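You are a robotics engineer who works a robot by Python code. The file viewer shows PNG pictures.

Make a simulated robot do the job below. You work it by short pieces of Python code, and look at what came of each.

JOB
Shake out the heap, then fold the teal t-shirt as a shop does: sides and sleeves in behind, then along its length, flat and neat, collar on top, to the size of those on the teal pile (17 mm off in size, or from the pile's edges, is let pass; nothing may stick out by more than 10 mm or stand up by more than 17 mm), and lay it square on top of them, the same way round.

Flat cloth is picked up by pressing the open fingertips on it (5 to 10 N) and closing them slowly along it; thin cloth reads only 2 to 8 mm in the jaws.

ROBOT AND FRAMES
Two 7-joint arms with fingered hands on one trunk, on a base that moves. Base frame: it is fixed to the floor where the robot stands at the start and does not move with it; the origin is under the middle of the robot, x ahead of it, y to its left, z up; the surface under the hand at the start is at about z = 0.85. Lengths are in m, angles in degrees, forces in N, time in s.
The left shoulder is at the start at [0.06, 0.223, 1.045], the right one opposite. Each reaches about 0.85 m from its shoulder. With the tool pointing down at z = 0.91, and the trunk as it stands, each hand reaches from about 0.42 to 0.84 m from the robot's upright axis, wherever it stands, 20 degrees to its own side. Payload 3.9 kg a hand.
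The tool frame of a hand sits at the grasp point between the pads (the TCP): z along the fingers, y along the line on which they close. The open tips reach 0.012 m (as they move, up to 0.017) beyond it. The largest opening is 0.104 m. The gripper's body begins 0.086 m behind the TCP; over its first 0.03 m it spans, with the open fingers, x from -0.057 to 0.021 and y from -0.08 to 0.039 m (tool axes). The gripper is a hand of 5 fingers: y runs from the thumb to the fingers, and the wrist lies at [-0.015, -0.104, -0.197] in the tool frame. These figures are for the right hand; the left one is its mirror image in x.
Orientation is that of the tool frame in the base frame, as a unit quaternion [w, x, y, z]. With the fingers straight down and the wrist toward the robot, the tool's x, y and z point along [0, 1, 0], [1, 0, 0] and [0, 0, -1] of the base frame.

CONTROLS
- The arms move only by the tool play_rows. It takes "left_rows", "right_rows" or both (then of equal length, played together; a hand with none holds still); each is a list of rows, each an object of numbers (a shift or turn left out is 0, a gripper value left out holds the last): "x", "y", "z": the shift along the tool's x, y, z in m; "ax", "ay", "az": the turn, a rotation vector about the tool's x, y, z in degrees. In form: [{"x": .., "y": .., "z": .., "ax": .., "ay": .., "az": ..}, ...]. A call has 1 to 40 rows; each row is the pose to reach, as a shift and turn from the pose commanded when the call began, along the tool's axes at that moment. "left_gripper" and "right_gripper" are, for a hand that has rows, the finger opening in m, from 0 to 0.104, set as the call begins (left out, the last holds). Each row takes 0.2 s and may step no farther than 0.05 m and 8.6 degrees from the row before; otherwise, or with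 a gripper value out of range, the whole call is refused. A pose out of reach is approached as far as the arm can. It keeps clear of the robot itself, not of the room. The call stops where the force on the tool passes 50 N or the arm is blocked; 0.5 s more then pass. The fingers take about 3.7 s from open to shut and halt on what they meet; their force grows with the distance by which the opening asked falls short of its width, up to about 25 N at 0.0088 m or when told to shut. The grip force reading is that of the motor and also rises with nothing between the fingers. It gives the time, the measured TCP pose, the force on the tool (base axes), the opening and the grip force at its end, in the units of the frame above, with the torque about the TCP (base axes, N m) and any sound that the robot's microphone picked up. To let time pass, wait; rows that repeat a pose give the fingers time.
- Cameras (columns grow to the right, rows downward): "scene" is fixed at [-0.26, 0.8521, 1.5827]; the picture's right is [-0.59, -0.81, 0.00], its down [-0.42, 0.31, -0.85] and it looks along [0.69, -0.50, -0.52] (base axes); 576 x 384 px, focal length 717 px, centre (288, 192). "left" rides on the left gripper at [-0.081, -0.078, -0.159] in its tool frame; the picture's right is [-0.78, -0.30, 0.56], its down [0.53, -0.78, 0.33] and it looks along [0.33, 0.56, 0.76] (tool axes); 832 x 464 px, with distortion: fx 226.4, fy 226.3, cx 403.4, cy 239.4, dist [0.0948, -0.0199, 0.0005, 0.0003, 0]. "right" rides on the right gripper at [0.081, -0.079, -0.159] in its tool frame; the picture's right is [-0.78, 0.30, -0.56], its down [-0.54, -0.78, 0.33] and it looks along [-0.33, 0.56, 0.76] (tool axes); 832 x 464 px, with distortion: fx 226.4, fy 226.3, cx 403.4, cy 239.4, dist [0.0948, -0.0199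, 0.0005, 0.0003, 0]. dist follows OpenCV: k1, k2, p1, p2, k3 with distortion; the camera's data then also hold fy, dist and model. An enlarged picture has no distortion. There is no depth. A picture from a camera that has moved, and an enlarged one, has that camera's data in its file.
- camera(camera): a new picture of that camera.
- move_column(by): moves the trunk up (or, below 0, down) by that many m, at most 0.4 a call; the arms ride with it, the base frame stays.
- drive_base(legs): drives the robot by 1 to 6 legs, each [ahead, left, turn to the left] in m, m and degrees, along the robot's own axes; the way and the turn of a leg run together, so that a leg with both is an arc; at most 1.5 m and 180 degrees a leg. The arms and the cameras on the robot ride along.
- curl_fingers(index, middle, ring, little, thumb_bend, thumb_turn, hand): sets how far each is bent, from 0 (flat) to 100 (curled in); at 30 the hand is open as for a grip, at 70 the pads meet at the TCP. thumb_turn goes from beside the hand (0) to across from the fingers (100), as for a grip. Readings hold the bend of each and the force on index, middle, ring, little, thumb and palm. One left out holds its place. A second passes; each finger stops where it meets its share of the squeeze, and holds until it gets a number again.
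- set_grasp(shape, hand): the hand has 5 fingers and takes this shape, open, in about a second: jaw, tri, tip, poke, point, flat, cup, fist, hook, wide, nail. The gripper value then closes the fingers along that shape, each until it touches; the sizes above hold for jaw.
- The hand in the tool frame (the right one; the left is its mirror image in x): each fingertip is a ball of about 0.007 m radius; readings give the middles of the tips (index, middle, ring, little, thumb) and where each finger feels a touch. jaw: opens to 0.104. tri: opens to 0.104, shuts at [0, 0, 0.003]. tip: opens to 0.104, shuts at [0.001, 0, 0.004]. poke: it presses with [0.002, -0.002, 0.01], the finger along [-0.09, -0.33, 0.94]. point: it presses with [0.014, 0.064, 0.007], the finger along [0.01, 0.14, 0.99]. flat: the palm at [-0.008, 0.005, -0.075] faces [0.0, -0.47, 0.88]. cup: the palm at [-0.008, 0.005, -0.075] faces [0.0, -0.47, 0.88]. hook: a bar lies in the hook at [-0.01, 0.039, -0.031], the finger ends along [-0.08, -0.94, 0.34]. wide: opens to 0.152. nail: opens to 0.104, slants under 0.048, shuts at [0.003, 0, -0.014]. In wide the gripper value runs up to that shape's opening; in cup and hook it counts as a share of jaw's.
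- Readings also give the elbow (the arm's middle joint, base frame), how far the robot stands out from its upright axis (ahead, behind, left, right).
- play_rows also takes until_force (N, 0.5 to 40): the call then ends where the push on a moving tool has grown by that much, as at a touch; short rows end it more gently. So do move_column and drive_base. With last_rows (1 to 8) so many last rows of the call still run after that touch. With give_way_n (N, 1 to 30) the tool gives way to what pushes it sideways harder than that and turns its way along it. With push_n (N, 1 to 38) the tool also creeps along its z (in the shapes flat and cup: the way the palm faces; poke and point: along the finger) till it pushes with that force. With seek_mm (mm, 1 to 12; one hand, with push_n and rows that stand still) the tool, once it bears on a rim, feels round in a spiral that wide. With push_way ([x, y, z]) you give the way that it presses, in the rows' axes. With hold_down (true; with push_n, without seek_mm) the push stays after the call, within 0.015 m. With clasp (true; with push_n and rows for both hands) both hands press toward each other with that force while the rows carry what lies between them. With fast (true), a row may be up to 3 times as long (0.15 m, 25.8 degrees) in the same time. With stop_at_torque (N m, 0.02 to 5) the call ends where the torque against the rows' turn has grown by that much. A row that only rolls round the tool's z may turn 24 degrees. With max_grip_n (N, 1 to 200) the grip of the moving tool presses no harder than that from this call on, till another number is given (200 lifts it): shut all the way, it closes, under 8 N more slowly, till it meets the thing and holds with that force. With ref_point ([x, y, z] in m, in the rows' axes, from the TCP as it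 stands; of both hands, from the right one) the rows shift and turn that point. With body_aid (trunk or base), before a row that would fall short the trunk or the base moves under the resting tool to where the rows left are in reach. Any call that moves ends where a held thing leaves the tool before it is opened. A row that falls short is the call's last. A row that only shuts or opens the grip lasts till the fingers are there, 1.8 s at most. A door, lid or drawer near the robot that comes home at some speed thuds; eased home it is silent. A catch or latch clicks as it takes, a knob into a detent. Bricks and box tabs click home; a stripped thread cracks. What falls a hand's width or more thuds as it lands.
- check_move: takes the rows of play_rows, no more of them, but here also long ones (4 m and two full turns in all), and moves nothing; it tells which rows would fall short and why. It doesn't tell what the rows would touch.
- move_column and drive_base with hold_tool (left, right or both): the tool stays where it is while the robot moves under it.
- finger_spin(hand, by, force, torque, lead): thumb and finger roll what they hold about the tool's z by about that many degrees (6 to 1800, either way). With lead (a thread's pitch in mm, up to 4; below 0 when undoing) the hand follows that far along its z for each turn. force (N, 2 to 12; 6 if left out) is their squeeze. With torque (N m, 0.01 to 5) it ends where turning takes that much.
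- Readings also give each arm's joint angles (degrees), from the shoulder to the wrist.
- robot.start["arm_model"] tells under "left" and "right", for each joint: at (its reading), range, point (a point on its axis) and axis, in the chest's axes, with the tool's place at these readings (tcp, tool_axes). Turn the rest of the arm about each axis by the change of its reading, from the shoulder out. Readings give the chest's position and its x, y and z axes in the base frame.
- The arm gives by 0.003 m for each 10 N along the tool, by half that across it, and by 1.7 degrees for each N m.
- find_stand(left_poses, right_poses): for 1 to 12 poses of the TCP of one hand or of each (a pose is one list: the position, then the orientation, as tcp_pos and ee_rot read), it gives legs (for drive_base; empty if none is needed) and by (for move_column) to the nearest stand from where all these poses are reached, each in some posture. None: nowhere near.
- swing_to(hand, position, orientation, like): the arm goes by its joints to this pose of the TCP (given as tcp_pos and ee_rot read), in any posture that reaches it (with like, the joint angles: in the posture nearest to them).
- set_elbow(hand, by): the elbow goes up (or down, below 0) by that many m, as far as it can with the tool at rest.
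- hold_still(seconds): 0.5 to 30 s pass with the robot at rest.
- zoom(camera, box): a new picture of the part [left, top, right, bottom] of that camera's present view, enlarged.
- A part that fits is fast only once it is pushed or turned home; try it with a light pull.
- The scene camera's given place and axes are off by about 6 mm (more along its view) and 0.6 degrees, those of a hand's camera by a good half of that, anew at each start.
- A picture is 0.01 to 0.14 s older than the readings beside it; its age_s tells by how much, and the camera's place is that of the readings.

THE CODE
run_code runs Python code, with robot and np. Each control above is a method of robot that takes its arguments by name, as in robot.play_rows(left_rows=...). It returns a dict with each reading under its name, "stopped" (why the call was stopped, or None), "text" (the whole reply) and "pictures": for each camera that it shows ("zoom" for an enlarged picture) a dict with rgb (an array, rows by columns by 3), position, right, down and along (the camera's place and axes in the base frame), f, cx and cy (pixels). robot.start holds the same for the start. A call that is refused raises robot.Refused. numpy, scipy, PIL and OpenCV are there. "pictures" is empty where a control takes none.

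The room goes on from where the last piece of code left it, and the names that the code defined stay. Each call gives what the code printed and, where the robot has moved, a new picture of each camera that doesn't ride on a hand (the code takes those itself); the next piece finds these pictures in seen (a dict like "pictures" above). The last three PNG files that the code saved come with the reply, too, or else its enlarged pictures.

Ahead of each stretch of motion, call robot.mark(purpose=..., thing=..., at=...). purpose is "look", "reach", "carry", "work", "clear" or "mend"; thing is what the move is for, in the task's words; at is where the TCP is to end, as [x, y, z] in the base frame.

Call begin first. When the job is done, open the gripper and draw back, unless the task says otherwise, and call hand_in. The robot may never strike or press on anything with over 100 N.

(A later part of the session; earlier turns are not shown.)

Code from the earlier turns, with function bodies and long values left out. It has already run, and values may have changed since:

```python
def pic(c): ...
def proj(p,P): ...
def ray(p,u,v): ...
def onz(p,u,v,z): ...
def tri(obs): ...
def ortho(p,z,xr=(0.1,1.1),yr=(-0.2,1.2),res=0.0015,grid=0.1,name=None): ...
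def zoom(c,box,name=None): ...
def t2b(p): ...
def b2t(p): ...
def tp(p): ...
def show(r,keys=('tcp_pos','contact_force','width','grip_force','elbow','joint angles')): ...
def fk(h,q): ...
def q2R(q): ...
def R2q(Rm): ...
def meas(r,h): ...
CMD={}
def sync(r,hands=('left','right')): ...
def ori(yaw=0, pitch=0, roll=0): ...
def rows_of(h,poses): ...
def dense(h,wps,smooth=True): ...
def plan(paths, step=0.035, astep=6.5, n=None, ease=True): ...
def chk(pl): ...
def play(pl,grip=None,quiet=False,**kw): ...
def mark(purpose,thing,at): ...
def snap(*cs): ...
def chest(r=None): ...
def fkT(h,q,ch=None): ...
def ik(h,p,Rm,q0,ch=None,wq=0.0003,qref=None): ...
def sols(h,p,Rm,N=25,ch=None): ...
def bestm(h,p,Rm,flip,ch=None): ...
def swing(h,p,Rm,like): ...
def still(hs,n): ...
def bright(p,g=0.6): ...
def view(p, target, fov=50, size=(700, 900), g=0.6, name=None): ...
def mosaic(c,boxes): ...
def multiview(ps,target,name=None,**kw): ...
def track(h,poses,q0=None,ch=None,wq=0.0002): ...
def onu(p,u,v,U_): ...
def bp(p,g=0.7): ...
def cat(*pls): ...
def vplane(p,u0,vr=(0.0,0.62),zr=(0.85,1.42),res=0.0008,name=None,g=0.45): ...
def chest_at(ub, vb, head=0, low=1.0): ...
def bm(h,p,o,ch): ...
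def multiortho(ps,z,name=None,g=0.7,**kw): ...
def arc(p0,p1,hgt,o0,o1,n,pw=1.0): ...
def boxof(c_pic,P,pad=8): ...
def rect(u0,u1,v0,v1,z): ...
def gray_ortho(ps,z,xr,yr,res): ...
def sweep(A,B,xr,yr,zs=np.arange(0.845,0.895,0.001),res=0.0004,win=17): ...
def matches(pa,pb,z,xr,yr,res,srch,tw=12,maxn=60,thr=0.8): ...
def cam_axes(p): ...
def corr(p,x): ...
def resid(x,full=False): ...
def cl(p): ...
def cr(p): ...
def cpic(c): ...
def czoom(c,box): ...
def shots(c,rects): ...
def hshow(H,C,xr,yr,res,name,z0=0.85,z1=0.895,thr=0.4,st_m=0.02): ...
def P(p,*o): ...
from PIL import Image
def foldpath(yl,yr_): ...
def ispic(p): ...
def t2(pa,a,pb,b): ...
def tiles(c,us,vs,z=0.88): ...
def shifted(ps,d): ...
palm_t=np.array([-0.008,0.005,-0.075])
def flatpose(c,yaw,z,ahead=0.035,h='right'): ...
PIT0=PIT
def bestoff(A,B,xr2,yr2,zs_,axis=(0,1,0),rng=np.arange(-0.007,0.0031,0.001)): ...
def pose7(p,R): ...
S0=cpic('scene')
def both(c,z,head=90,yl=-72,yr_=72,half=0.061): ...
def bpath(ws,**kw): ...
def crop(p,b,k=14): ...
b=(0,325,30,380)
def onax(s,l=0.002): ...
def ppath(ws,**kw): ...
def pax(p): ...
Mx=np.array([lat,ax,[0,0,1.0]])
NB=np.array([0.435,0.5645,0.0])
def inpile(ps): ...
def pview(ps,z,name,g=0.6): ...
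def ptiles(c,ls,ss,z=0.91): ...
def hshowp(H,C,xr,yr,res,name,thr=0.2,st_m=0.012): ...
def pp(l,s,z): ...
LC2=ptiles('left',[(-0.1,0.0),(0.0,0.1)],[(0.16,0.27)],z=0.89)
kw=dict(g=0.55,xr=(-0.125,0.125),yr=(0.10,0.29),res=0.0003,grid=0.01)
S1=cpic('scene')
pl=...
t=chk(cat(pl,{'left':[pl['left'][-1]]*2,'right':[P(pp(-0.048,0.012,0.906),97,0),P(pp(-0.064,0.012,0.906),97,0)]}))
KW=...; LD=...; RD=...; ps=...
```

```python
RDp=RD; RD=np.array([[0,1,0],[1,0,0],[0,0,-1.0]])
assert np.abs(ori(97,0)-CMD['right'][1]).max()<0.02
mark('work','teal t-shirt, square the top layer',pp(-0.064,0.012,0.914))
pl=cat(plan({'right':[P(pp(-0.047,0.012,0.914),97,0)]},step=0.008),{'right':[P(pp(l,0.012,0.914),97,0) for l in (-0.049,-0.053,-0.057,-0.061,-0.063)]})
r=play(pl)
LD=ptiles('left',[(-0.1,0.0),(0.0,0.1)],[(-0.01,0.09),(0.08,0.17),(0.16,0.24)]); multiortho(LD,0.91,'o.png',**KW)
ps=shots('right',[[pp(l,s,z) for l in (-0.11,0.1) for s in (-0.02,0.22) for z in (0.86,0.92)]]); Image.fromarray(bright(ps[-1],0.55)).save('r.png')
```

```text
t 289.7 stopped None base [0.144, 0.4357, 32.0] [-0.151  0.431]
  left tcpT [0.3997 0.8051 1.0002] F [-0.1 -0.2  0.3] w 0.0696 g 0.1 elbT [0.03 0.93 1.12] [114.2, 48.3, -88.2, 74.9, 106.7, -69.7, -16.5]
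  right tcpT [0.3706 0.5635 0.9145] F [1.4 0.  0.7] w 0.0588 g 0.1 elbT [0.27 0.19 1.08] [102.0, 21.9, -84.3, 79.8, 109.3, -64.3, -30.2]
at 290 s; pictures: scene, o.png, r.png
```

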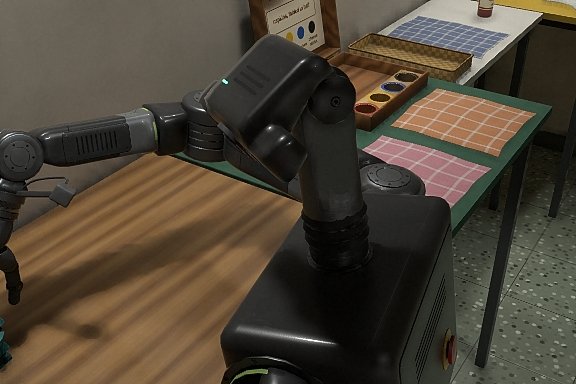

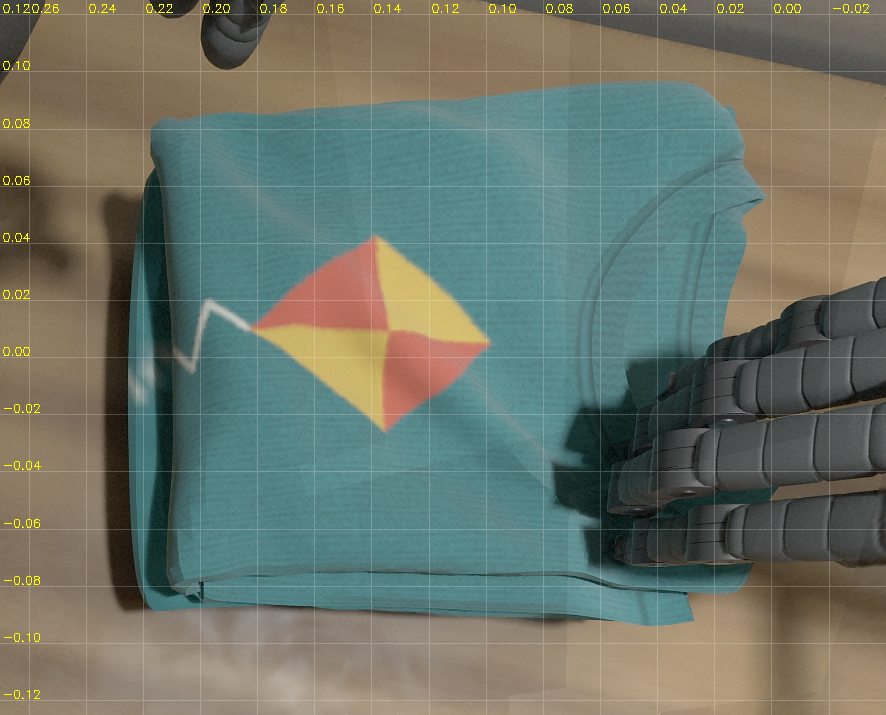

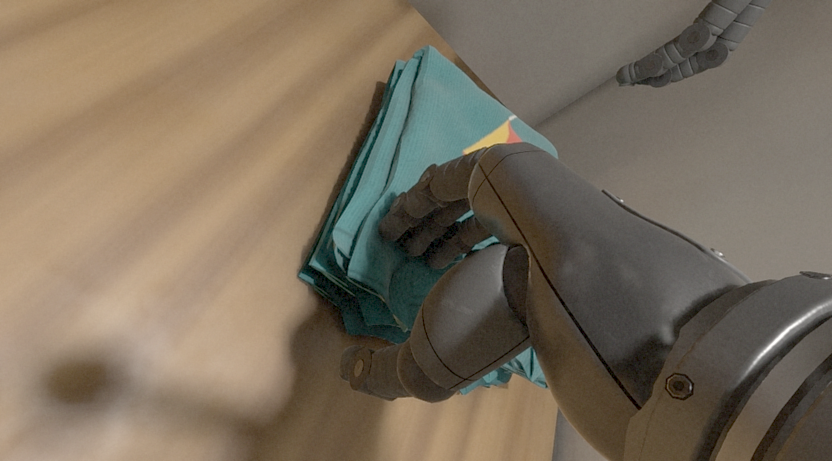

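```python
PIT=PIT0+4
def lflat(s,z,l=-0.012): return flatpose(pp(l,s,0)[:2],11.5,z,ahead=0.0,h='left')
mark('work','teal t-shirt, pat it flat',lflat(0.172,0.90)[0])
r=robot.set_grasp(shape='flat',hand='left'); sync(r,['left'])
pR,RR=CMD['right']
pl=plan({'left':[flatpose((0.375,0.80),-18,1.04,0.0,'left'),flatpose((0.383,0.755),3,0.99,0.0,'left'),lflat(0.172,0.945)],
         'right':[(pR+[0,0,0.04],RR),P((0.335,0.48,0.965),82,0),P((0.285,0.39,0.95),68,0)]},step=0.03)
t=chk(cat(pl,{'left':[lflat(0.172,0.89),lflat(0.03,0.89)],'right':[pl['right'][-1]]*2})); print(t[:200])
tr=track('left',pl['left']+[lflat(0.172,0.895),lflat(0.10,0.895),lflat(0.03,0.895)])
print([(q.round(0),fkT('left',q)[2][3].round(2)) for q,e,a in tr[-4:]])
if t.startswith('every row'):
    r=play(pl); print(r['left_fingertips'])
    RE=shots('right',[[pp(l,s,z) for l in (-0.2,0.11) for s in (-0.02,0.24) for z in (0.86,0.97)]]); Image.fromarray(bright(RE[-1],0.55)).save('r.png')
    Image.fromarray(bright(RE[0],0.55)).save('r2.png')
    Image.fromarray(bright(cpic('left'),0.55)).save('l.png')
```

```text
every row is in reach
left fingertips at the last pose, as now bent (base frame): [[0.718, 0.825, 0.893], [0.716, 0.85, 0.893], [0.696, 0.863, 0.893], [0.663, 0.869, 0.891], [0.696, 0.773, 0.892]]
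rig
[(array([ 80.,  48., -79., 113.,  11., -66.,  78.]), array([0.03, 0.93, 0.99])), (array([ 75.,  47., -81., 110.,   4., -63.,  82.]), array([0.03, 0.93, 0.96])), (array([ 75.,  36., -82., 107.,   2., -71.,  83.]), array([0.07, 0.88, 0.95])), (array([ 76.,  24., -83., 102.,   1., -77.,  83.]), array([0.11, 0.83, 0.94]))]
t 295.3 stopped None base [0.144, 0.4357, 32.0] [-0.151  0.431]
  left tcpT [0.4261 0.7301 0.8787] F [-0.9 -0.4 -0.7] w 0.096 g 0.0 elbT [0.03 0.93 1.  ] [84.1, 48.5, -83.9, 112.7, 11.7, -64.8, 80.6]
  right tcpT [0.2846 0.39   0.9501] F [ 0.5 -0.1 -0.4] w 0.0588 g 0.1 elbT [ 0.18 -0.    1.1 ] [111.2, 58.5, -85.6, 124.8, 96.0, -62.0, 12.5]
[[-0.0114, 0.0957, -0.0247], [0.0101, 0.1065, -0.0191], [0.0334, 0.0971, -0.0243], [0.0538, 0.0739, -0.0339], [-0.0404, 0.0575, -0.0468]]
at 295 s; pictures: scene, r.png, r2.png, l.png
```

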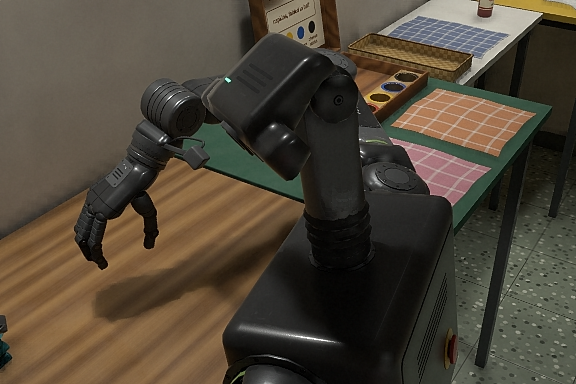

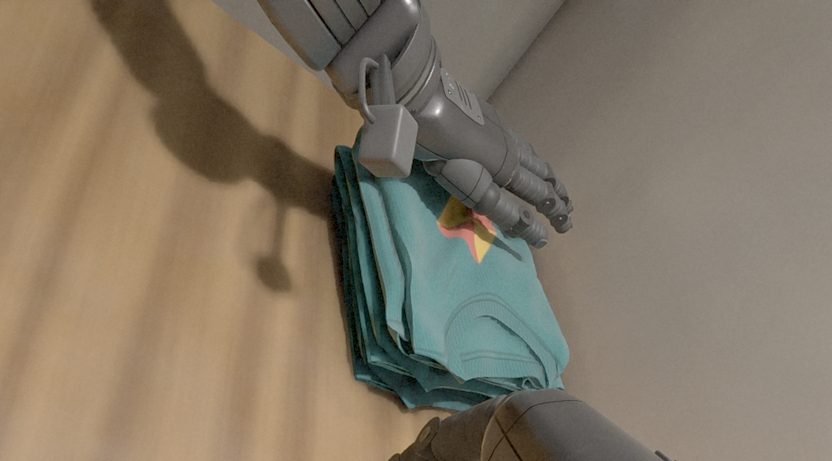

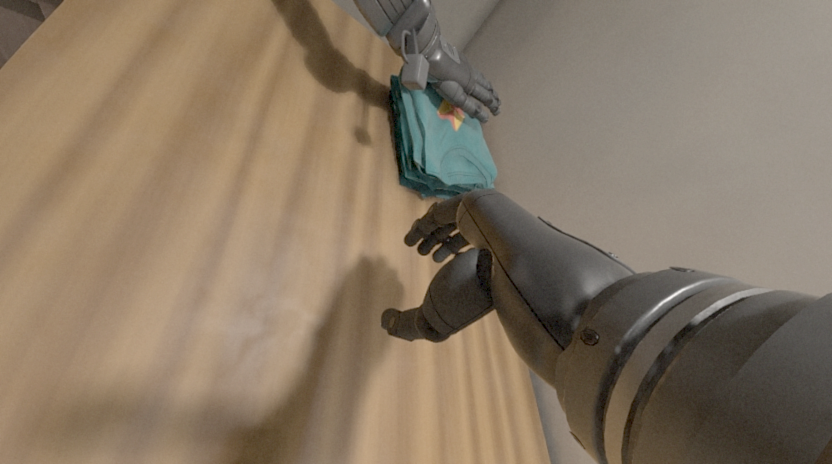

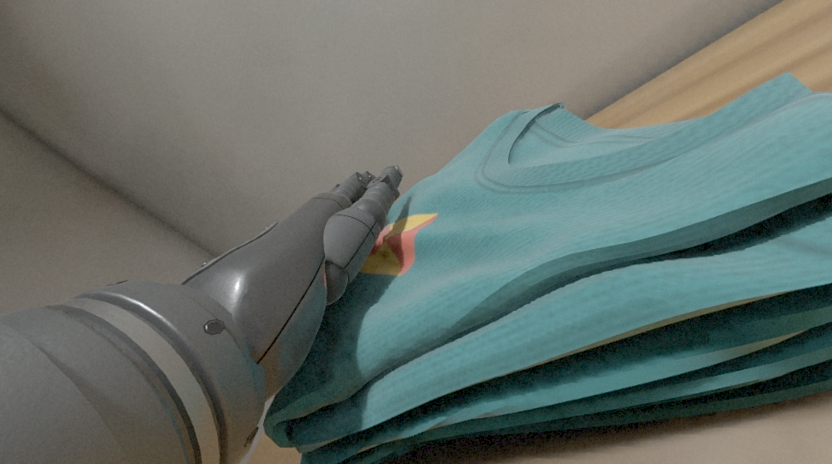

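```python
r=play(plan({'left':[lflat(0.172,0.922)]},step=0.012),quiet=True)
r=play(plan({'left':[lflat(0.172,0.890)]},step=0.004,ease=False),until_force=8,quiet=True)
r=play(still(['left'],4),push_n=18)
pl_t=palm_t*np.array([-1,1,1]); p_,R_=meas(r,'left')
print('palm',(Mx@(p_+R_@pl_t-NB)).round(4),[(Mx@(p_+R_@np.array(f)-NB)).round(3) for f in r['left_fingertips']],r['left_finger forces'],r['left_wrist_torque'])
RE=shots('right',[[pp(l,s,z) for l in (-0.2,0.11) for s in (-0.02,0.24) for z in (0.86,0.95)]]); Image.fromarray(bright(RE[-1],0.55)).save('r.png')
Image.fromarray(bright(cpic('left'),0.55)).save('l.png')
```

```text
left off target by [-0.     -0.0012 -0.0031]
t 299.2 stopped None base [0.1439, 0.4357, 32.0] [-0.152  0.431]
  left tcpT [0.4257 0.7286 0.8423] F [-2.3 -0.7 15.9] w 0.096 g 0.1 elbT [0.03 0.93 0.98] [80.4, 47.9, -85.3, 110.6, 7.0, -62.2, 83.8]
  right tcpT [0.2835 0.3892 0.9502] F [ 0.7  0.1 -0.3] w 0.0588 g 0.1 elbT [ 0.18 -0.    1.1 ] [111.3, 58.5, -85.5, 124.6, 96.2, -62.1, 12.4]
palm [-0.0113  0.1716  0.9087] [array([0.092, 0.151, 0.914]), array([0.104, 0.172, 0.914]), array([0.094, 0.196, 0.914]), array([0.07 , 0.217, 0.911]), array([0.048, 0.127, 0.913])] [0.0, 0.0, 0.0, 0.0, 0.1, 0.0] [-0.43, 0.34, -0.02]
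at 300 s; pictures: scene, r.png, l.png
```

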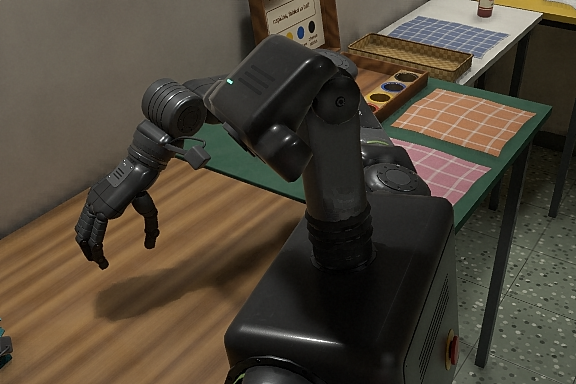

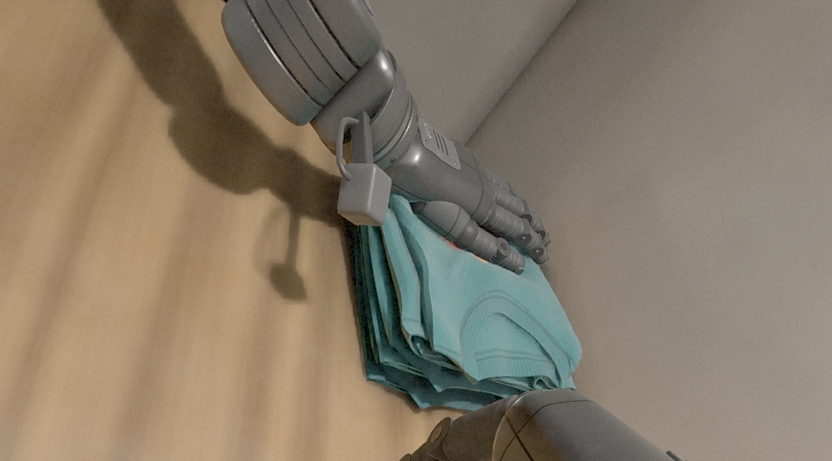

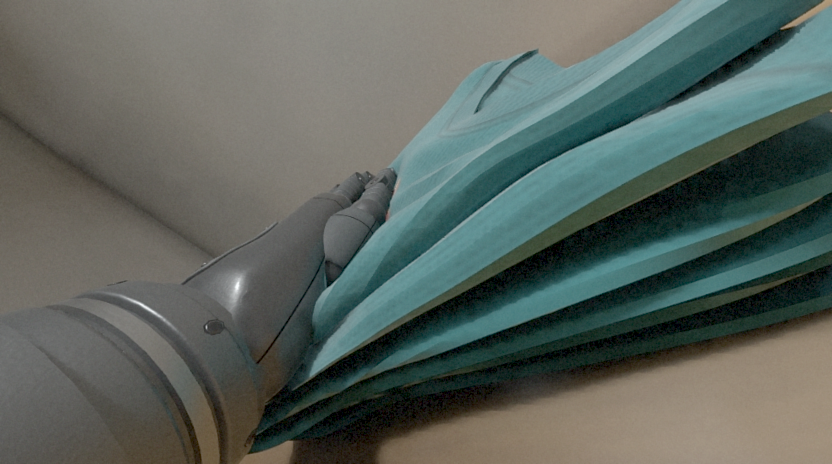

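```python
PIT=PIT0-1
r=play(plan({'left':[lflat(0.172,0.9085)]},n=5,ease=False),push_n=18)
def rep(r):
    p_,R_=meas(r,'left'); print('palm',(Mx@(p_+R_@pl_t-NB)).round(4),[(Mx@(p_+R_@np.array(f)-NB)).round(3).tolist() for f in r['left_fingertips']],r['left_finger forces'],r['left_wrist_torque'])
rep(r)
Image.fromarray(bright(cpic('left'),0.55)).save('l0.png')
PIT=PIT0
r=play(plan({'left':[lflat(0.172,0.94),lflat(0.14,0.952,-0.03),lflat(0.108,0.945,-0.045)]},step=0.015))
RE=shots('right',[[pp(l,s,z) for l in (-0.12,0.11) for s in (-0.02,0.24) for z in (0.86,0.95)]]); Image.fromarray(bright(RE[-1],0.55)).save('r.png')
Image.fromarray(bright(cpic('left'),0.55)).save('l.png')
```

```text
left off target by [ 0.0021 -0.      0.0007]
t 302.2 stopped None base [0.144, 0.4357, 31.9] [-0.151  0.431]
  left tcpT [0.4217 0.7287 0.8401] F [ 0.4 -0.7 16.5] w 0.0 g 0.1 elbT [0.03 0.93 0.99] [81.5, 47.5, -84.9, 110.5, 12.2, -64.1, 81.7]
  right tcpT [0.2839 0.3891 0.9504] F [ 0.8 -0.1 -0.3] w 0.0588 g 0.0 elbT [ 0.18 -0.    1.1 ] [111.4, 58.5, -85.5, 124.6, 96.2, -62.1, 12.5]
palm [-0.0115  0.1719  0.9085] [[0.094, 0.153, 0.908], [0.104, 0.175, 0.907], [0.094, 0.198, 0.907], [0.069, 0.219, 0.906], [0.049, 0.128, 0.91]] [0.0, 0.0, 0.0, 0.0, 0.0, 0.0] [-0.31, -0.1, 0.0]
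left off target by [ 0.0002  0.0013 -0.0128]
t 305.5 stopped None base [0.144, 0.4357, 32.0] [-0.151  0.431]
  left tcpT [0.4014 0.661  0.8636] F [-0.8 -0.6 -0.4] w 0.096 g 0.1 elbT [0.07 0.9  0.99] [83.7, 39.4, -84.4, 116.5, 13.9, -78.9, 82.1]
  right tcpT [0.2847 0.3896 0.9502] F [-0.1 -0.2 -0.4] w 0.0588 g 0.1 elbT [ 0.18 -0.    1.1 ] [111.3, 58.6, -85.5, 124.8, 96.1, -62.1, 12.5]
at 306 s; pictures: scene, l0.png, r.png, l.png
```

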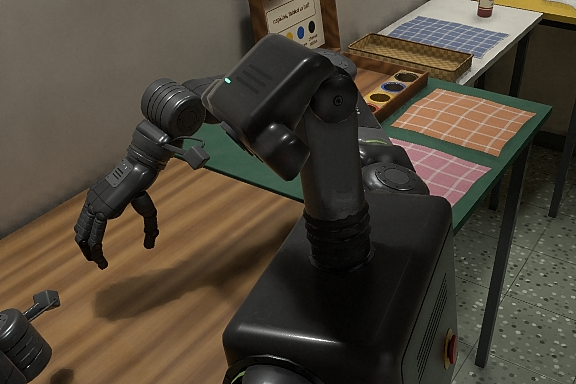

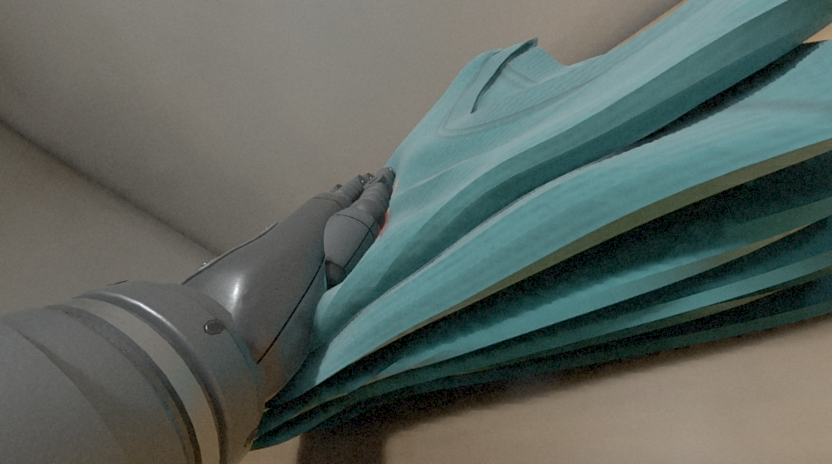

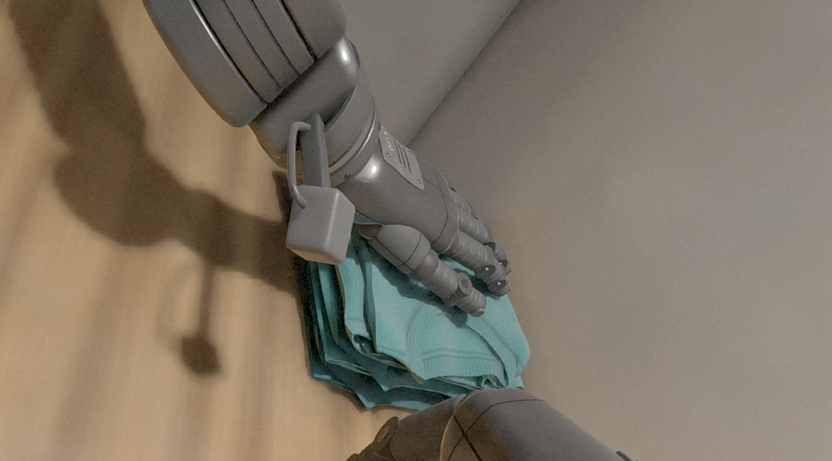

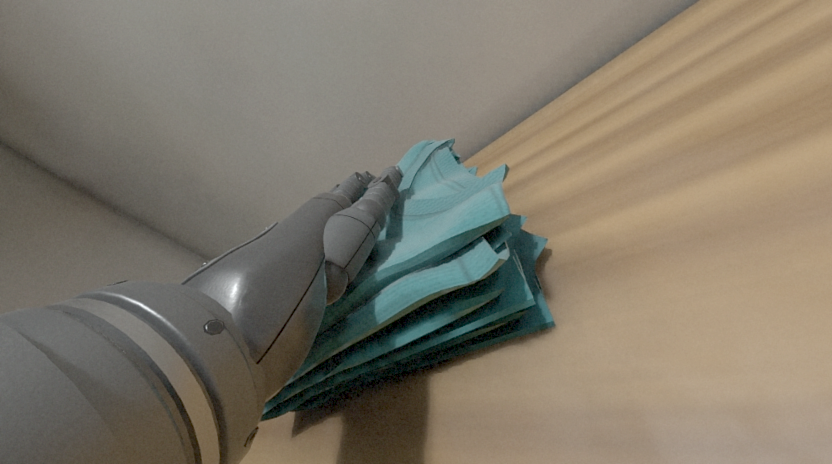

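```python
PIT=PIT0-1
r=play(plan({'left':[lflat(0.108,0.920,-0.045)]},step=0.012),quiet=True)
r=play(plan({'left':[lflat(0.108,0.890,-0.045)]},step=0.004,ease=False),until_force=8,quiet=True)
r=play(still(['left'],4),push_n=18); rep(r)
Image.fromarray(bright(cpic('left'),0.55)).save('l0.png')
r=play(plan({'left':[lflat(0.108,0.955,-0.045),lflat(0.075,0.967,-0.035),lflat(0.036,0.958,-0.025)]},step=0.018)); sync(r); rep(r)
RE=shots('right',[[pp(l,s,z) for l in (-0.12,0.11) for s in (-0.02,0.24) for z in (0.86,0.95)]]); Image.fromarray(bright(RE[-1],0.55)).save('r.png')
Image.fromarray(bright(cpic('left'),0.55)).save('l.png')
```

```text
left off target by [ 0.0002 -0.0005 -0.004 ]
t 309.5 stopped None base [0.1439, 0.4357, 32.0] [-0.152  0.431]
  left tcpT [0.4005 0.6589 0.8408] F [-0.3 -1.7 15. ] w 0.0 g 0.1 elbT [0.07 0.9  0.98] [81.0, 39.6, -86.1, 115.8, 9.2, -76.4, 84.7]
  right tcpT [0.2838 0.3893 0.9501] F [ 0.7  0.1 -0.4] w 0.0588 g 0.1 elbT [ 0.18 -0.    1.1 ] [111.4, 58.5, -85.4, 124.6, 96.2, -62.1, 12.5]
palm [-0.0463  0.1074  0.9091] [[0.057, 0.087, 0.91], [0.069, 0.11, 0.911], [0.059, 0.132, 0.909], [0.034, 0.155, 0.91], [0.012, 0.057, 0.909]] [0.1, 0.0, 0.0, 0.0, 0.1, 0.0] [0.35, -0.3, 0.19]
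left off target by [ 0.0003  0.0001 -0.0106]
t 312.1 stopped None base [0.1439, 0.4357, 32.0] [-0.152  0.431]
  left tcpT [0.4342 0.593  0.8783] F [-0.9 -0.5 -0.3] w 0.0 g 0.1 elbT [0.12 0.85 0.99] [86.5, 26.2, -83.0, 107.1, 17.8, -82.9, 81.0]
  right tcpT [0.2847 0.3893 0.9502] F [ 0.4  0.1 -0.4] w 0.0588 g 0.1 elbT [ 0.18 -0.    1.1 ] [111.6, 58.6, -85.3, 124.9, 96.3, -62.3, 12.6]
palm [-0.0229  0.0361  0.9481] [[0.081, 0.016, 0.942], [0.092, 0.037, 0.941], [0.084, 0.06, 0.943], [0.058, 0.083, 0.944], [0.035, -0.014, 0.945]] [0.0, 0.1, 0.0, 0.1, 0.0, 0.0] [0.08, -0.09, 0.05]
at 312 s; pictures: scene, l0.png, r.png, l.png
```

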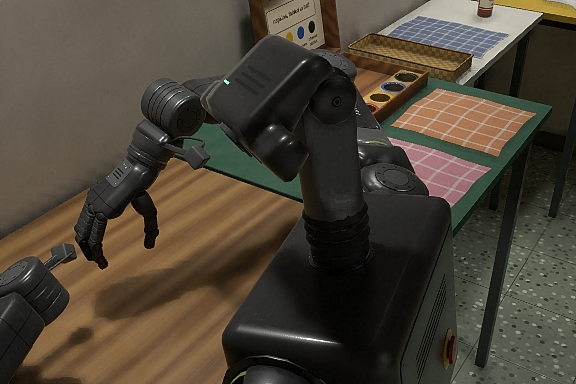

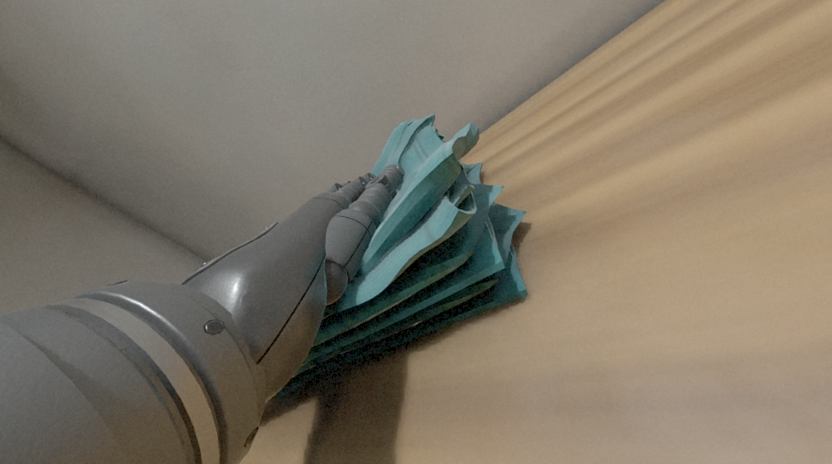

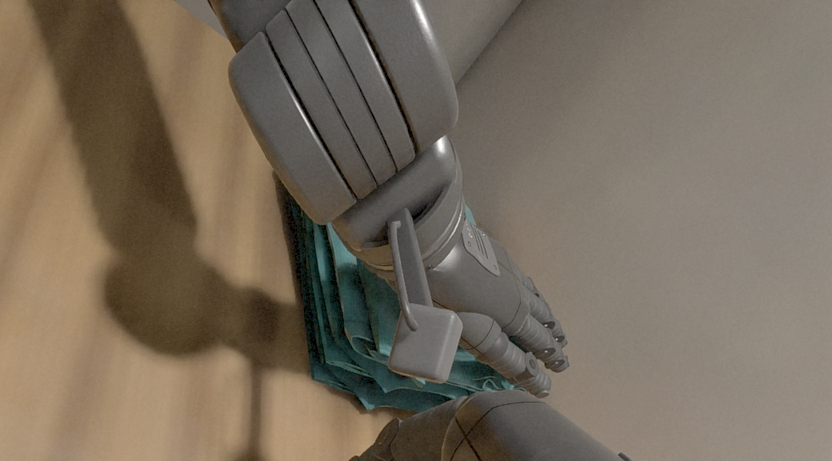

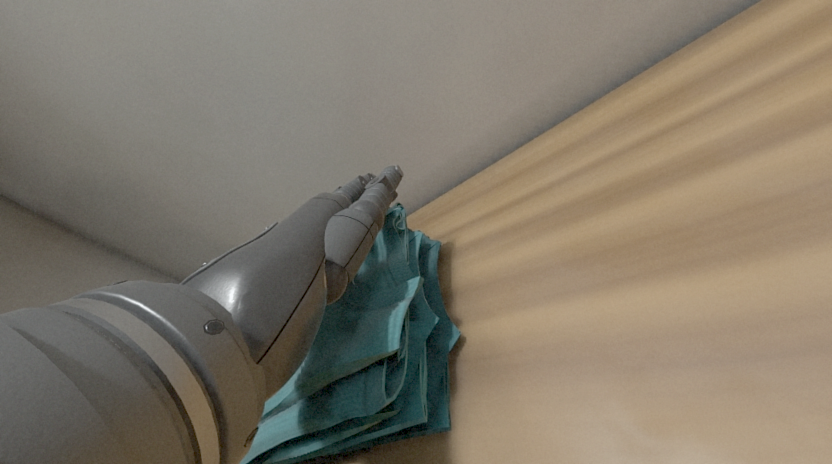

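```python
r=play(plan({'left':[lflat(0.048,0.922,-0.025)]},step=0.012),quiet=True)
r=play(plan({'left':[lflat(0.048,0.890,-0.025)]},step=0.004,ease=False),until_force=7,quiet=True)
r=play(still(['left'],4),push_n=14); rep(r)
Image.fromarray(bright(cpic('left'),0.55)).save('l0.png')
mark('clear','teal t-shirt',(0.33,0.77,1.02))
pl=plan({'left':[lflat(0.048,0.97,-0.025),flatpose((0.36,0.66),3,1.04,0.0,'left'),P((0.375,0.78,1.02),-28,5)]},step=0.03)
t=chk(pl); print(t[:100])
if t.startswith('every row'):
    r=play(pl); r=robot.set_grasp(shape='jaw',hand='left'); sync(r); show(r)
    LE=ptiles('left',[(-0.1,0.0),(0.0,0.1)],[(-0.01,0.09),(0.08,0.17),(0.16,0.24)]); multiortho(LE,0.913,'o.png',**KW)
    RE=shots('right',[[pp(l,s,z) for l in (-0.11,0.11) for s in (-0.02,0.24) for z in (0.85,0.93)]]); Image.fromarray(bright(RE[-1],0.55)).save('r.png')
    print(LE[0]['position'])
```

```text
left off target by [ 0.0001 -0.0003 -0.003 ]
t 316.9 stopped None base [0.1439, 0.4357, 32.0] [-0.152  0.431]
  left tcpT [0.4317 0.6045 0.8393] F [-0.5  0.1 13.2] w 0.0 g 0.1 elbT [0.11 0.85 0.97] [81.8, 28.0, -85.8, 107.0, 9.9, -79.8, 84.2]
  right tcpT [0.2844 0.3891 0.9499] F [ 0.4 -0.  -0.3] w 0.0588 g 0.1 elbT [ 0.18 -0.    1.1 ] [111.4, 58.5, -85.4, 124.6, 96.2, -62.1, 12.5]
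palm [-0.0258  0.0474  0.9081] [[0.078, 0.027, 0.906], [0.089, 0.05, 0.906], [0.079, 0.072, 0.907], [0.055, 0.095, 0.908], [0.033, 0.0, 0.907]] [0.0, 0.0, 0.0, 0.0, 0.0, 0.0] [0.26, -0.04, 0.08]
every row is in reach
left fingertips at the last pose, as now bent (base frame): [[0.605, 0.927, 1.
left off target by [ 0.0012  0.002  -0.0089]
t 320.9 stopped None base [0.1439, 0.4357, 32.0] [-0.152  0.431]
  left tcpT [0.3762 0.782  1.0111] F [-0.3 -0.7  0.1] w 0.0 g 0.0 elbT [0.02 0.95 1.08] [102.9, 52.8, -69.2, 87.8, 95.0, -72.0, -3.8]
  right tcpT [0.2846 0.3902 0.9502] F [ 0.8  0.  -0.5] w 0.0588 g 0.0 elbT [ 0.18 -0.    1.1 ] [111.5, 58.6, -85.4, 124.8, 96.2, -62.2, 12.6]
t 321.9 stopped None base [0.144, 0.4357, 32.0] [-0.151  0.431]
  left tcpT [0.3761 0.782  1.0109] F [-0.3 -0.5  0.3] w 0.0999 g 0.1 elbT [0.02 0.95 1.08] [102.8, 52.8, -69.2, 87.8, 95.0, -72.0, -3.8]
  right tcpT [0.2846 0.3902 0.9501] F [ 0.7  0.3 -0.3] w 0.0588 g 0.0 elbT [ 0.18 -0.    1.1 ] [111.5, 58.6, -85.4, 124.8, 96.2, -62.2, 12.6]
[-0.1365  0.2222  1.1653]
at 322 s; pictures: scene, l0.png, o.png, r.png
```

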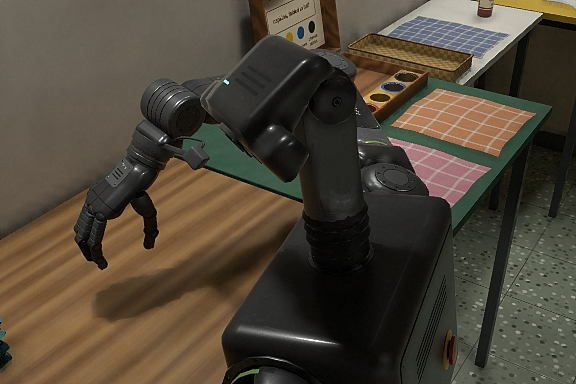

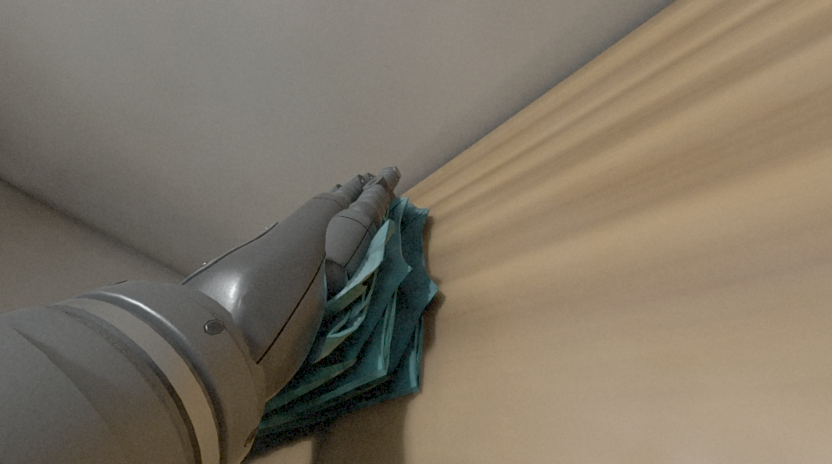

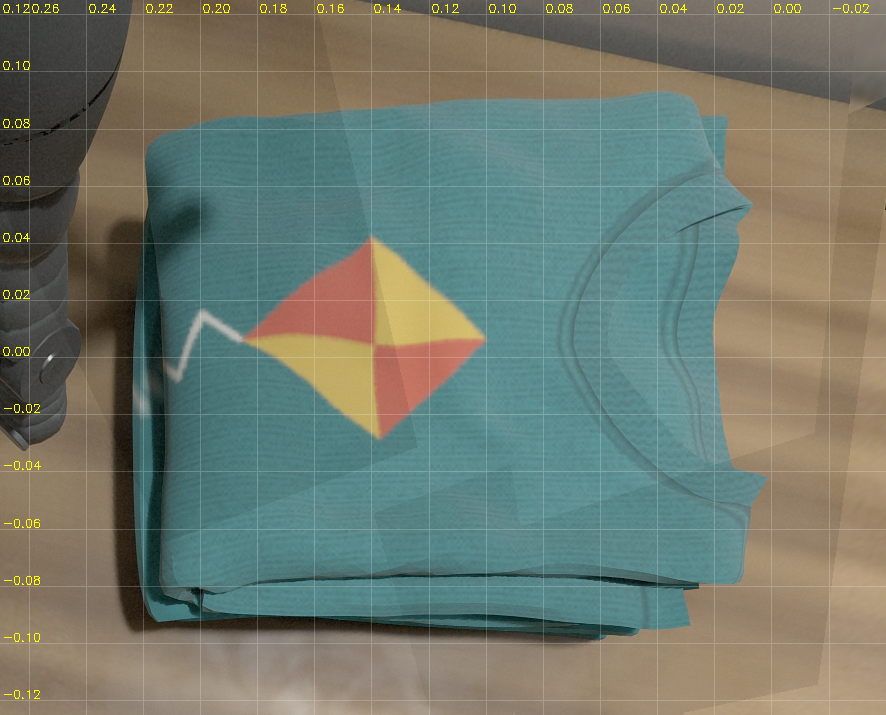

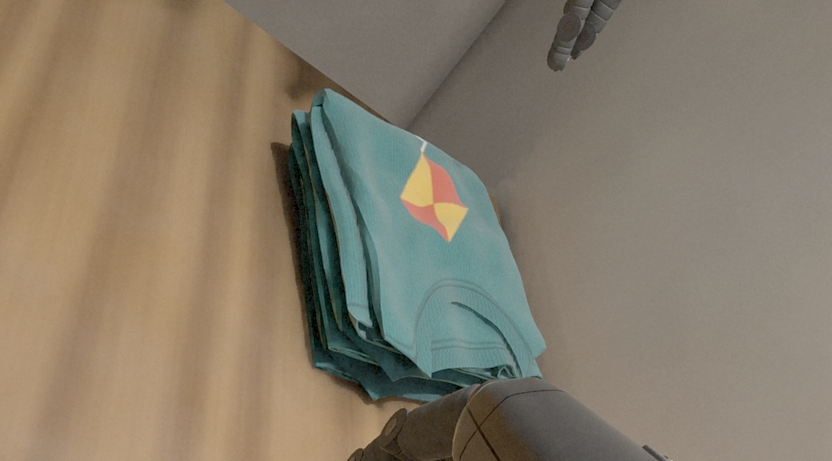

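```python
zl1=inpile([czoom('left',boxof(cpic('left'),[pp(l,s,0.91) for l in (0.03,0.11) for s in (-0.01,0.07)],4))])[0]
zr1=inpile([czoom('right',boxof(cpic('right'),[pp(l,s,z) for l in (0.0,0.11) for s in (-0.01,0.07) for z in (0.88,0.925)],4))])[0]
Image.fromarray(bright(zl1,0.55)).save('l.png'); Image.fromarray(bright(zr1,0.5)).save('r.png')
RF=ptiles('right',[(-0.1,0.0),(0.0,0.1)],[(-0.01,0.09),(0.08,0.17),(0.16,0.24)]); multiortho(RF,0.913,'o.png',**KW); print(RF[0]['position'],zl1['f'],zr1['f'])
```

```text
[-0.2977 -0.1654  1.1081] 1864.2 1494.0
at 322 s; pictures: l.png, r.png, o.png
```

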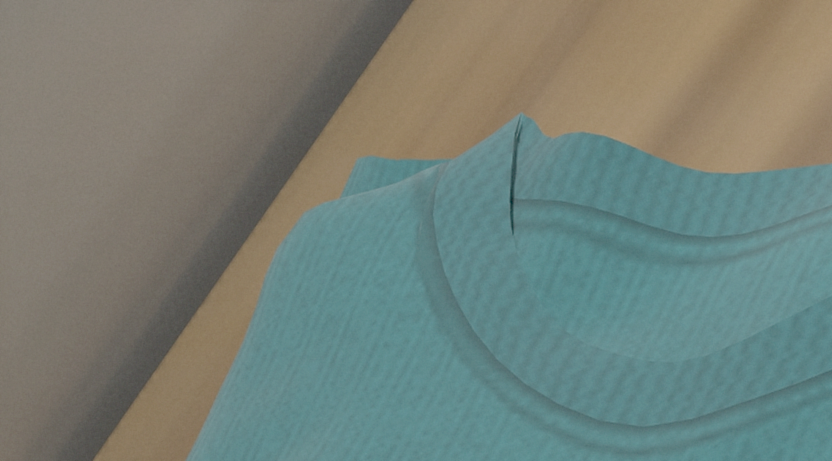

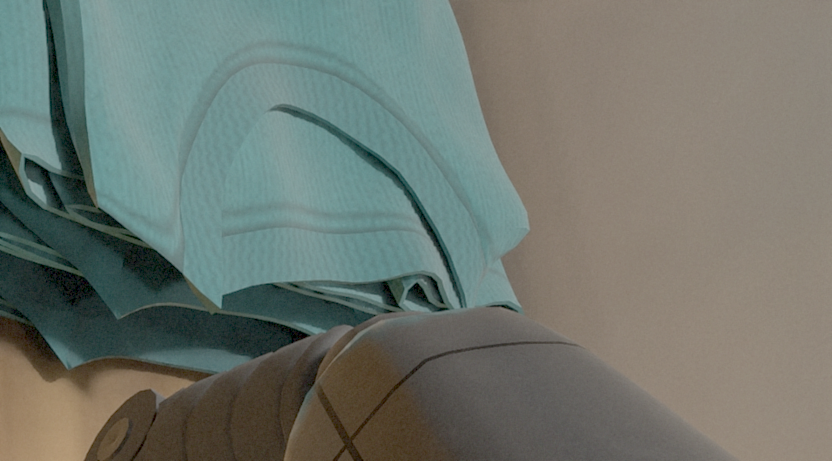

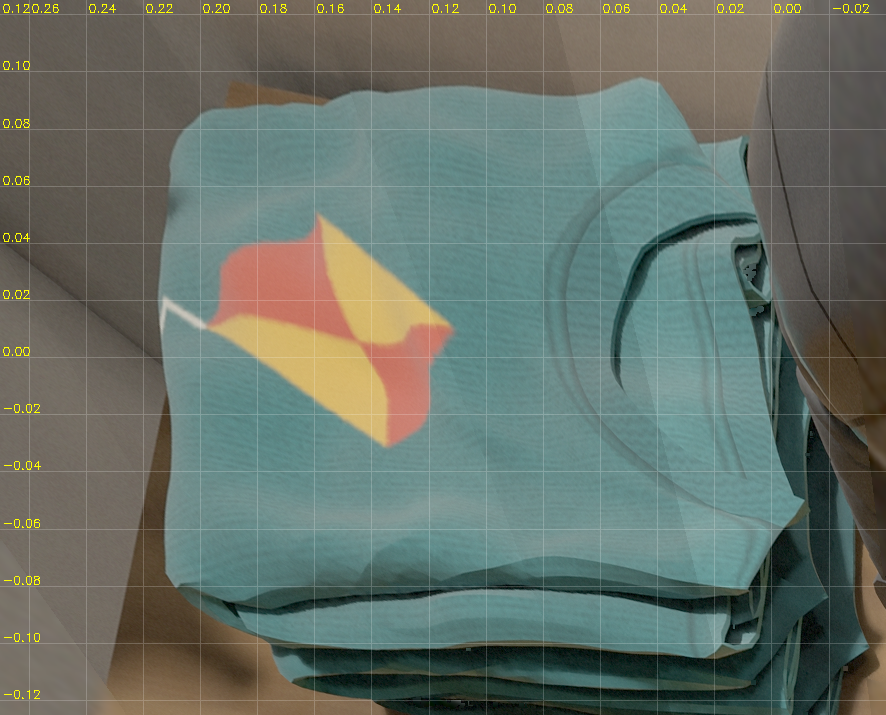

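```python
def tri2(ca,a,cb,b,z=0.913):
    A=np.zeros((3,3));B=np.zeros(3);Ls=[]
    for c_,p in ((np.array(ca),a),(np.array(cb),b)):
        d=np.array([p[0],p[1],z])-c_; d/=np.linalg.norm(d); M=np.eye(3)-np.outer(d,d); A+=M;B+=M@c_; Ls.append((M,c_))
    x=np.linalg.solve(A,B); return x.round(4),round(2*np.linalg.norm(Ls[0][0]@(x-Ls[0][1])),4)
F={'cross':((0.004,0.139),(0.005,0.1445)),'kite far':((0.0425,0.140),(0.050,0.159)),'kite near':((-0.029,0.137),(-0.031,0.135)),'kite top':((0.0065,0.100),(0.0105,0.111)),
'kite bot':((0.006,0.185),(0.0105,0.198)),'tail':((0.016,0.199),(0.0205,0.213)),'far sh':((0.090,0.028),(0.096,0.039)),'far hem':((0.084,0.016),(0.077,0.010)),'near sh':((-0.079,0.011),(-0.082,0.009)),
'neckA':((-0.042,0.002),(-0.050,-0.011)),'near hem':((-0.094,0.029),(-0.104,0.018)),'seam':((0.007,0.0695),(0.010,0.072)),'pile neckA':None}
for k,v in F.items():
    if v: print(k,*tri2(LE[0]['position'],v[0],RF[0]['position'],v[1]))
d=bestoff(LE,RF,(-0.035,0.055),(0.05,0.2),np.arange(0.905,0.93,0.0005),axis=(1,0,0),rng=np.arange(-0.004,0.0051,0.001))
H,C=sweep(LE,shifted(RF,d),(-0.1,0.1),(0.0,0.225),zs=np.arange(0.902,0.935,0.0004),res=0.0003,win=31)
hshow(H-0.039,C,(-0.1,0.1),(0.0,0.225),0.0003,'h.png',z0=0.86,z1=0.9,thr=0.15,st_m=0.014)
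```

```text
cross [0.0017 0.1403 0.9158] 0.0014
kite far [0.0346 0.1437 0.9226] 0.0019
kite near [-0.0289  0.1368  0.9119] 0.0008
kite top [0.0026 0.1032 0.9187] 0.0013
kite bot [0.0015 0.1863 0.9195] 0.0016
tail [0.0107 0.2001 0.92  ] 0.002
far sh [0.0843 0.0328 0.919 ] 0.0004
far hem [0.0862 0.0138 0.9092] 0.0019
near sh [-0.0793  0.0104  0.9115] 0.0015
neckA [-0.0393 -0.0046  0.905 ] 0.0007
near hem [-0.0945  0.0248  0.9058] 0.0038
seam [0.0067 0.07   0.9145] 0.0011
offset 0.002 [0.35 0.36 0.38 0.39 0.42 0.46 0.52 0.46 0.43 0.41]
at 322 s; pictures: h.png
```

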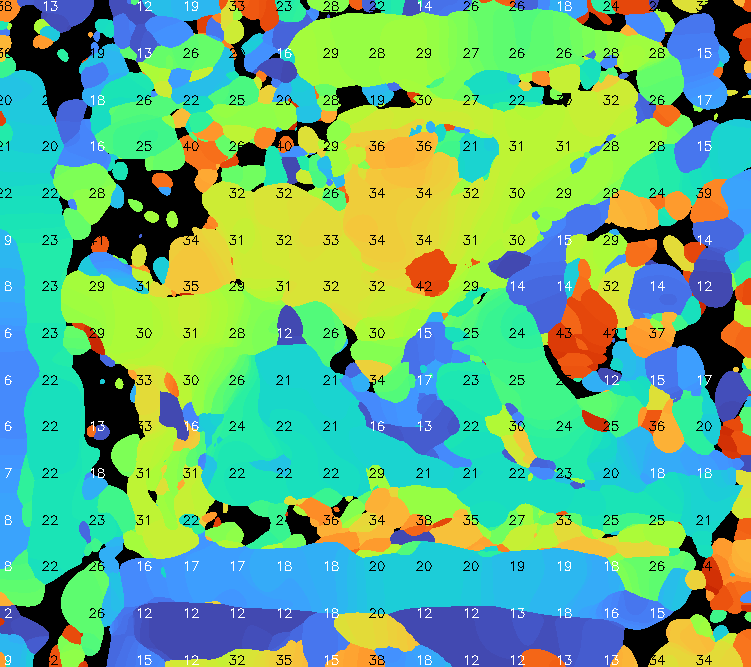

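```python
la_=[P(pp(0.045,0.10,0.99),-50,0),P(pp(0.058,0.052,0.945),-62,0)]; ra_=[P(pp(-0.085,-0.03,0.965),82,0),P(pp(-0.064,0.056,0.942),90,0)]
pl=plan({'left':la_,'right':ra_},step=0.016)
pl2=plan({'left':[P(pp(0.058,0.052,0.9205),-62,0)],'right':[P(pp(-0.064,0.056,0.9165),90,0)]},n=1)
t=chk(cat(pl,pl2)); print(len(pl['left']),t[:300])
if t.startswith('every row'):
    mark('reach','teal t-shirt, shoulders',pp(0.0,0.054,0.92))
    r=play(pl,grip={'left':0.02}); sync(r)
    for h in ('left','right'):
        p_,R_=meas(r,h); print(h,[(Mx@(p_+R_@np.array(f)-NB)).round(3).tolist() for f in r[h+'_fingertips']])
    Image.fromarray(bright(cpic('left'),0.55)).save('l.png'); Image.fromarray(bright(cpic('right'),0.55)).save('r.png')
```

```text
17 every row is in reach
left fingertips at the last pose, as now bent (base frame): [[0.709, 0.799, 0.918], [0.721, 0.811, 0.916], [0.735, 0.821, 0.922], [0.74, 0.838, 0.94], [0.621, 0.873, 0.917]]
right fingertips at the last pose, as now bent (base frame): [[0.543, 0.814, 0.913], [0.559, 0.82, 0.913
t 326.4 stopped None base [0.1439, 0.4357, 32.0] [-0.152  0.431]
  left tcpT [0.4822 0.628  0.9448] F [ 0.  -0.4  0.3] w 0.021 g 0.1 elbT [0.16 0.79 1.07] [100.2, 15.7, -69.4, 46.3, 101.6, -78.6, -43.4]
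  right tcpT [0.3615 0.6068 0.9423] F [ 0.5  0.4 -0.4] w 0.0588 g 0.0 elbT [0.27 0.22 1.09] [105.5, 16.0, -83.7, 78.5, 104.1, -63.3, -16.8]
left [[0.058, 0.035, 0.941], [0.074, 0.039, 0.941], [0.091, 0.043, 0.944], [0.106, 0.047, 0.957], [0.053, 0.07, 0.942]]
right [[-0.061, 0.094, 0.938], [-0.045, 0.09, 0.938], [-0.029, 0.086, 0.941], [-0.013, 0.087, 0.955], [-0.071, 0.018, 0.94]]
at 326 s; pictures: scene, l.png, r.png
```

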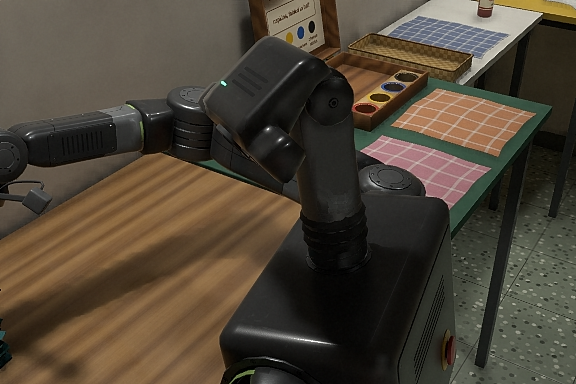

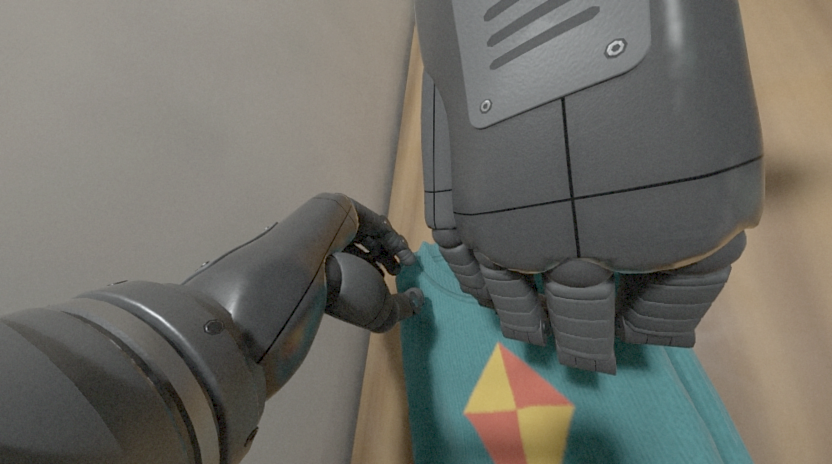

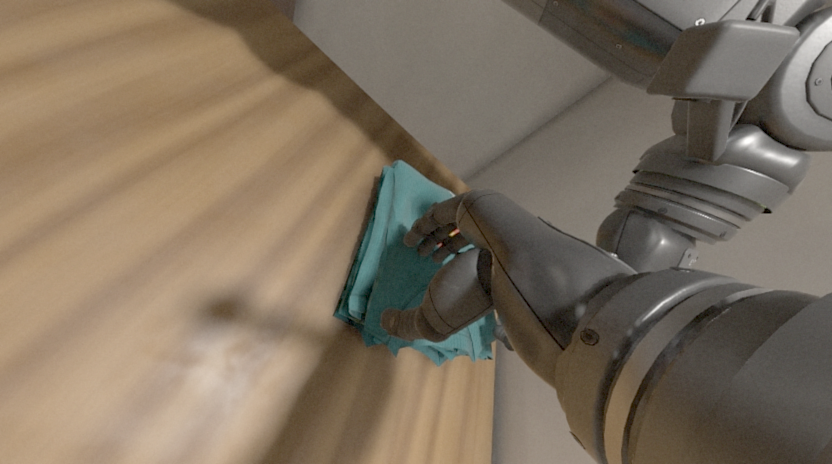

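```python
def rz(name):
    a=shots('right',[[pp(l,s,z) for l in (-0.105,0.1) for s in (-0.02,0.21) for z in (0.87,0.925)],[pp(l,s,0.91) for l in (-0.105,-0.04) for s in (0.0,0.12)],[pp(l,s,0.91) for l in (0.02,0.10) for s in (-0.02,0.05)]])
    multiortho(inpile(a),0.91,name,**KW); return a
R10=rz('o0.png')
mark('work','teal t-shirt, square the top layer',pp(0.0,0.05,0.918))
pl=plan({'left':[P(pp(0.058,0.052,0.9205),-62,0)],'right':[P(pp(-0.064,0.056,0.9165),90,0)]},step=0.009)
fr=(0.15,0.4,0.65,0.87,1.0)
pl=cat(pl,{'left':[P(pp(0.058+0.001*k,0.052-0.012*k,0.9205),-62,0) for k in fr],'right':[P(pp(-0.064-0.010*k,0.056+0.001*k,0.9165),90,0) for k in fr]})
r=play(pl)
R11=rz('o1.png'); print(inpile(R10)[0]['position'],inpile(R11)[0]['position'])
Image.fromarray(bright(R11[1],0.55)).save('r.png')
```

```text
t 328.8 stopped None base [0.144, 0.4357, 32.0] [-0.151  0.431]
  left tcpT [0.4848 0.6153 0.9209] F [-0.3 -0.2  0.2] w 0.0213 g 0.1 elbT [0.16 0.79 1.06] [97.5, 14.8, -69.5, 47.4, 100.0, -76.0, -43.5]
  right tcpT [0.351  0.6055 0.9162] F [0.9 0.5 0.2] w 0.0588 g 0.0 elbT [0.28 0.21 1.08] [103.3, 17.2, -85.5, 81.9, 102.6, -60.1, -15.3]
[-0.1619 -0.0092  1.1001] [-0.1706 -0.0094  1.0747]
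at 329 s; pictures: scene, o0.png, o1.png, r.png
```

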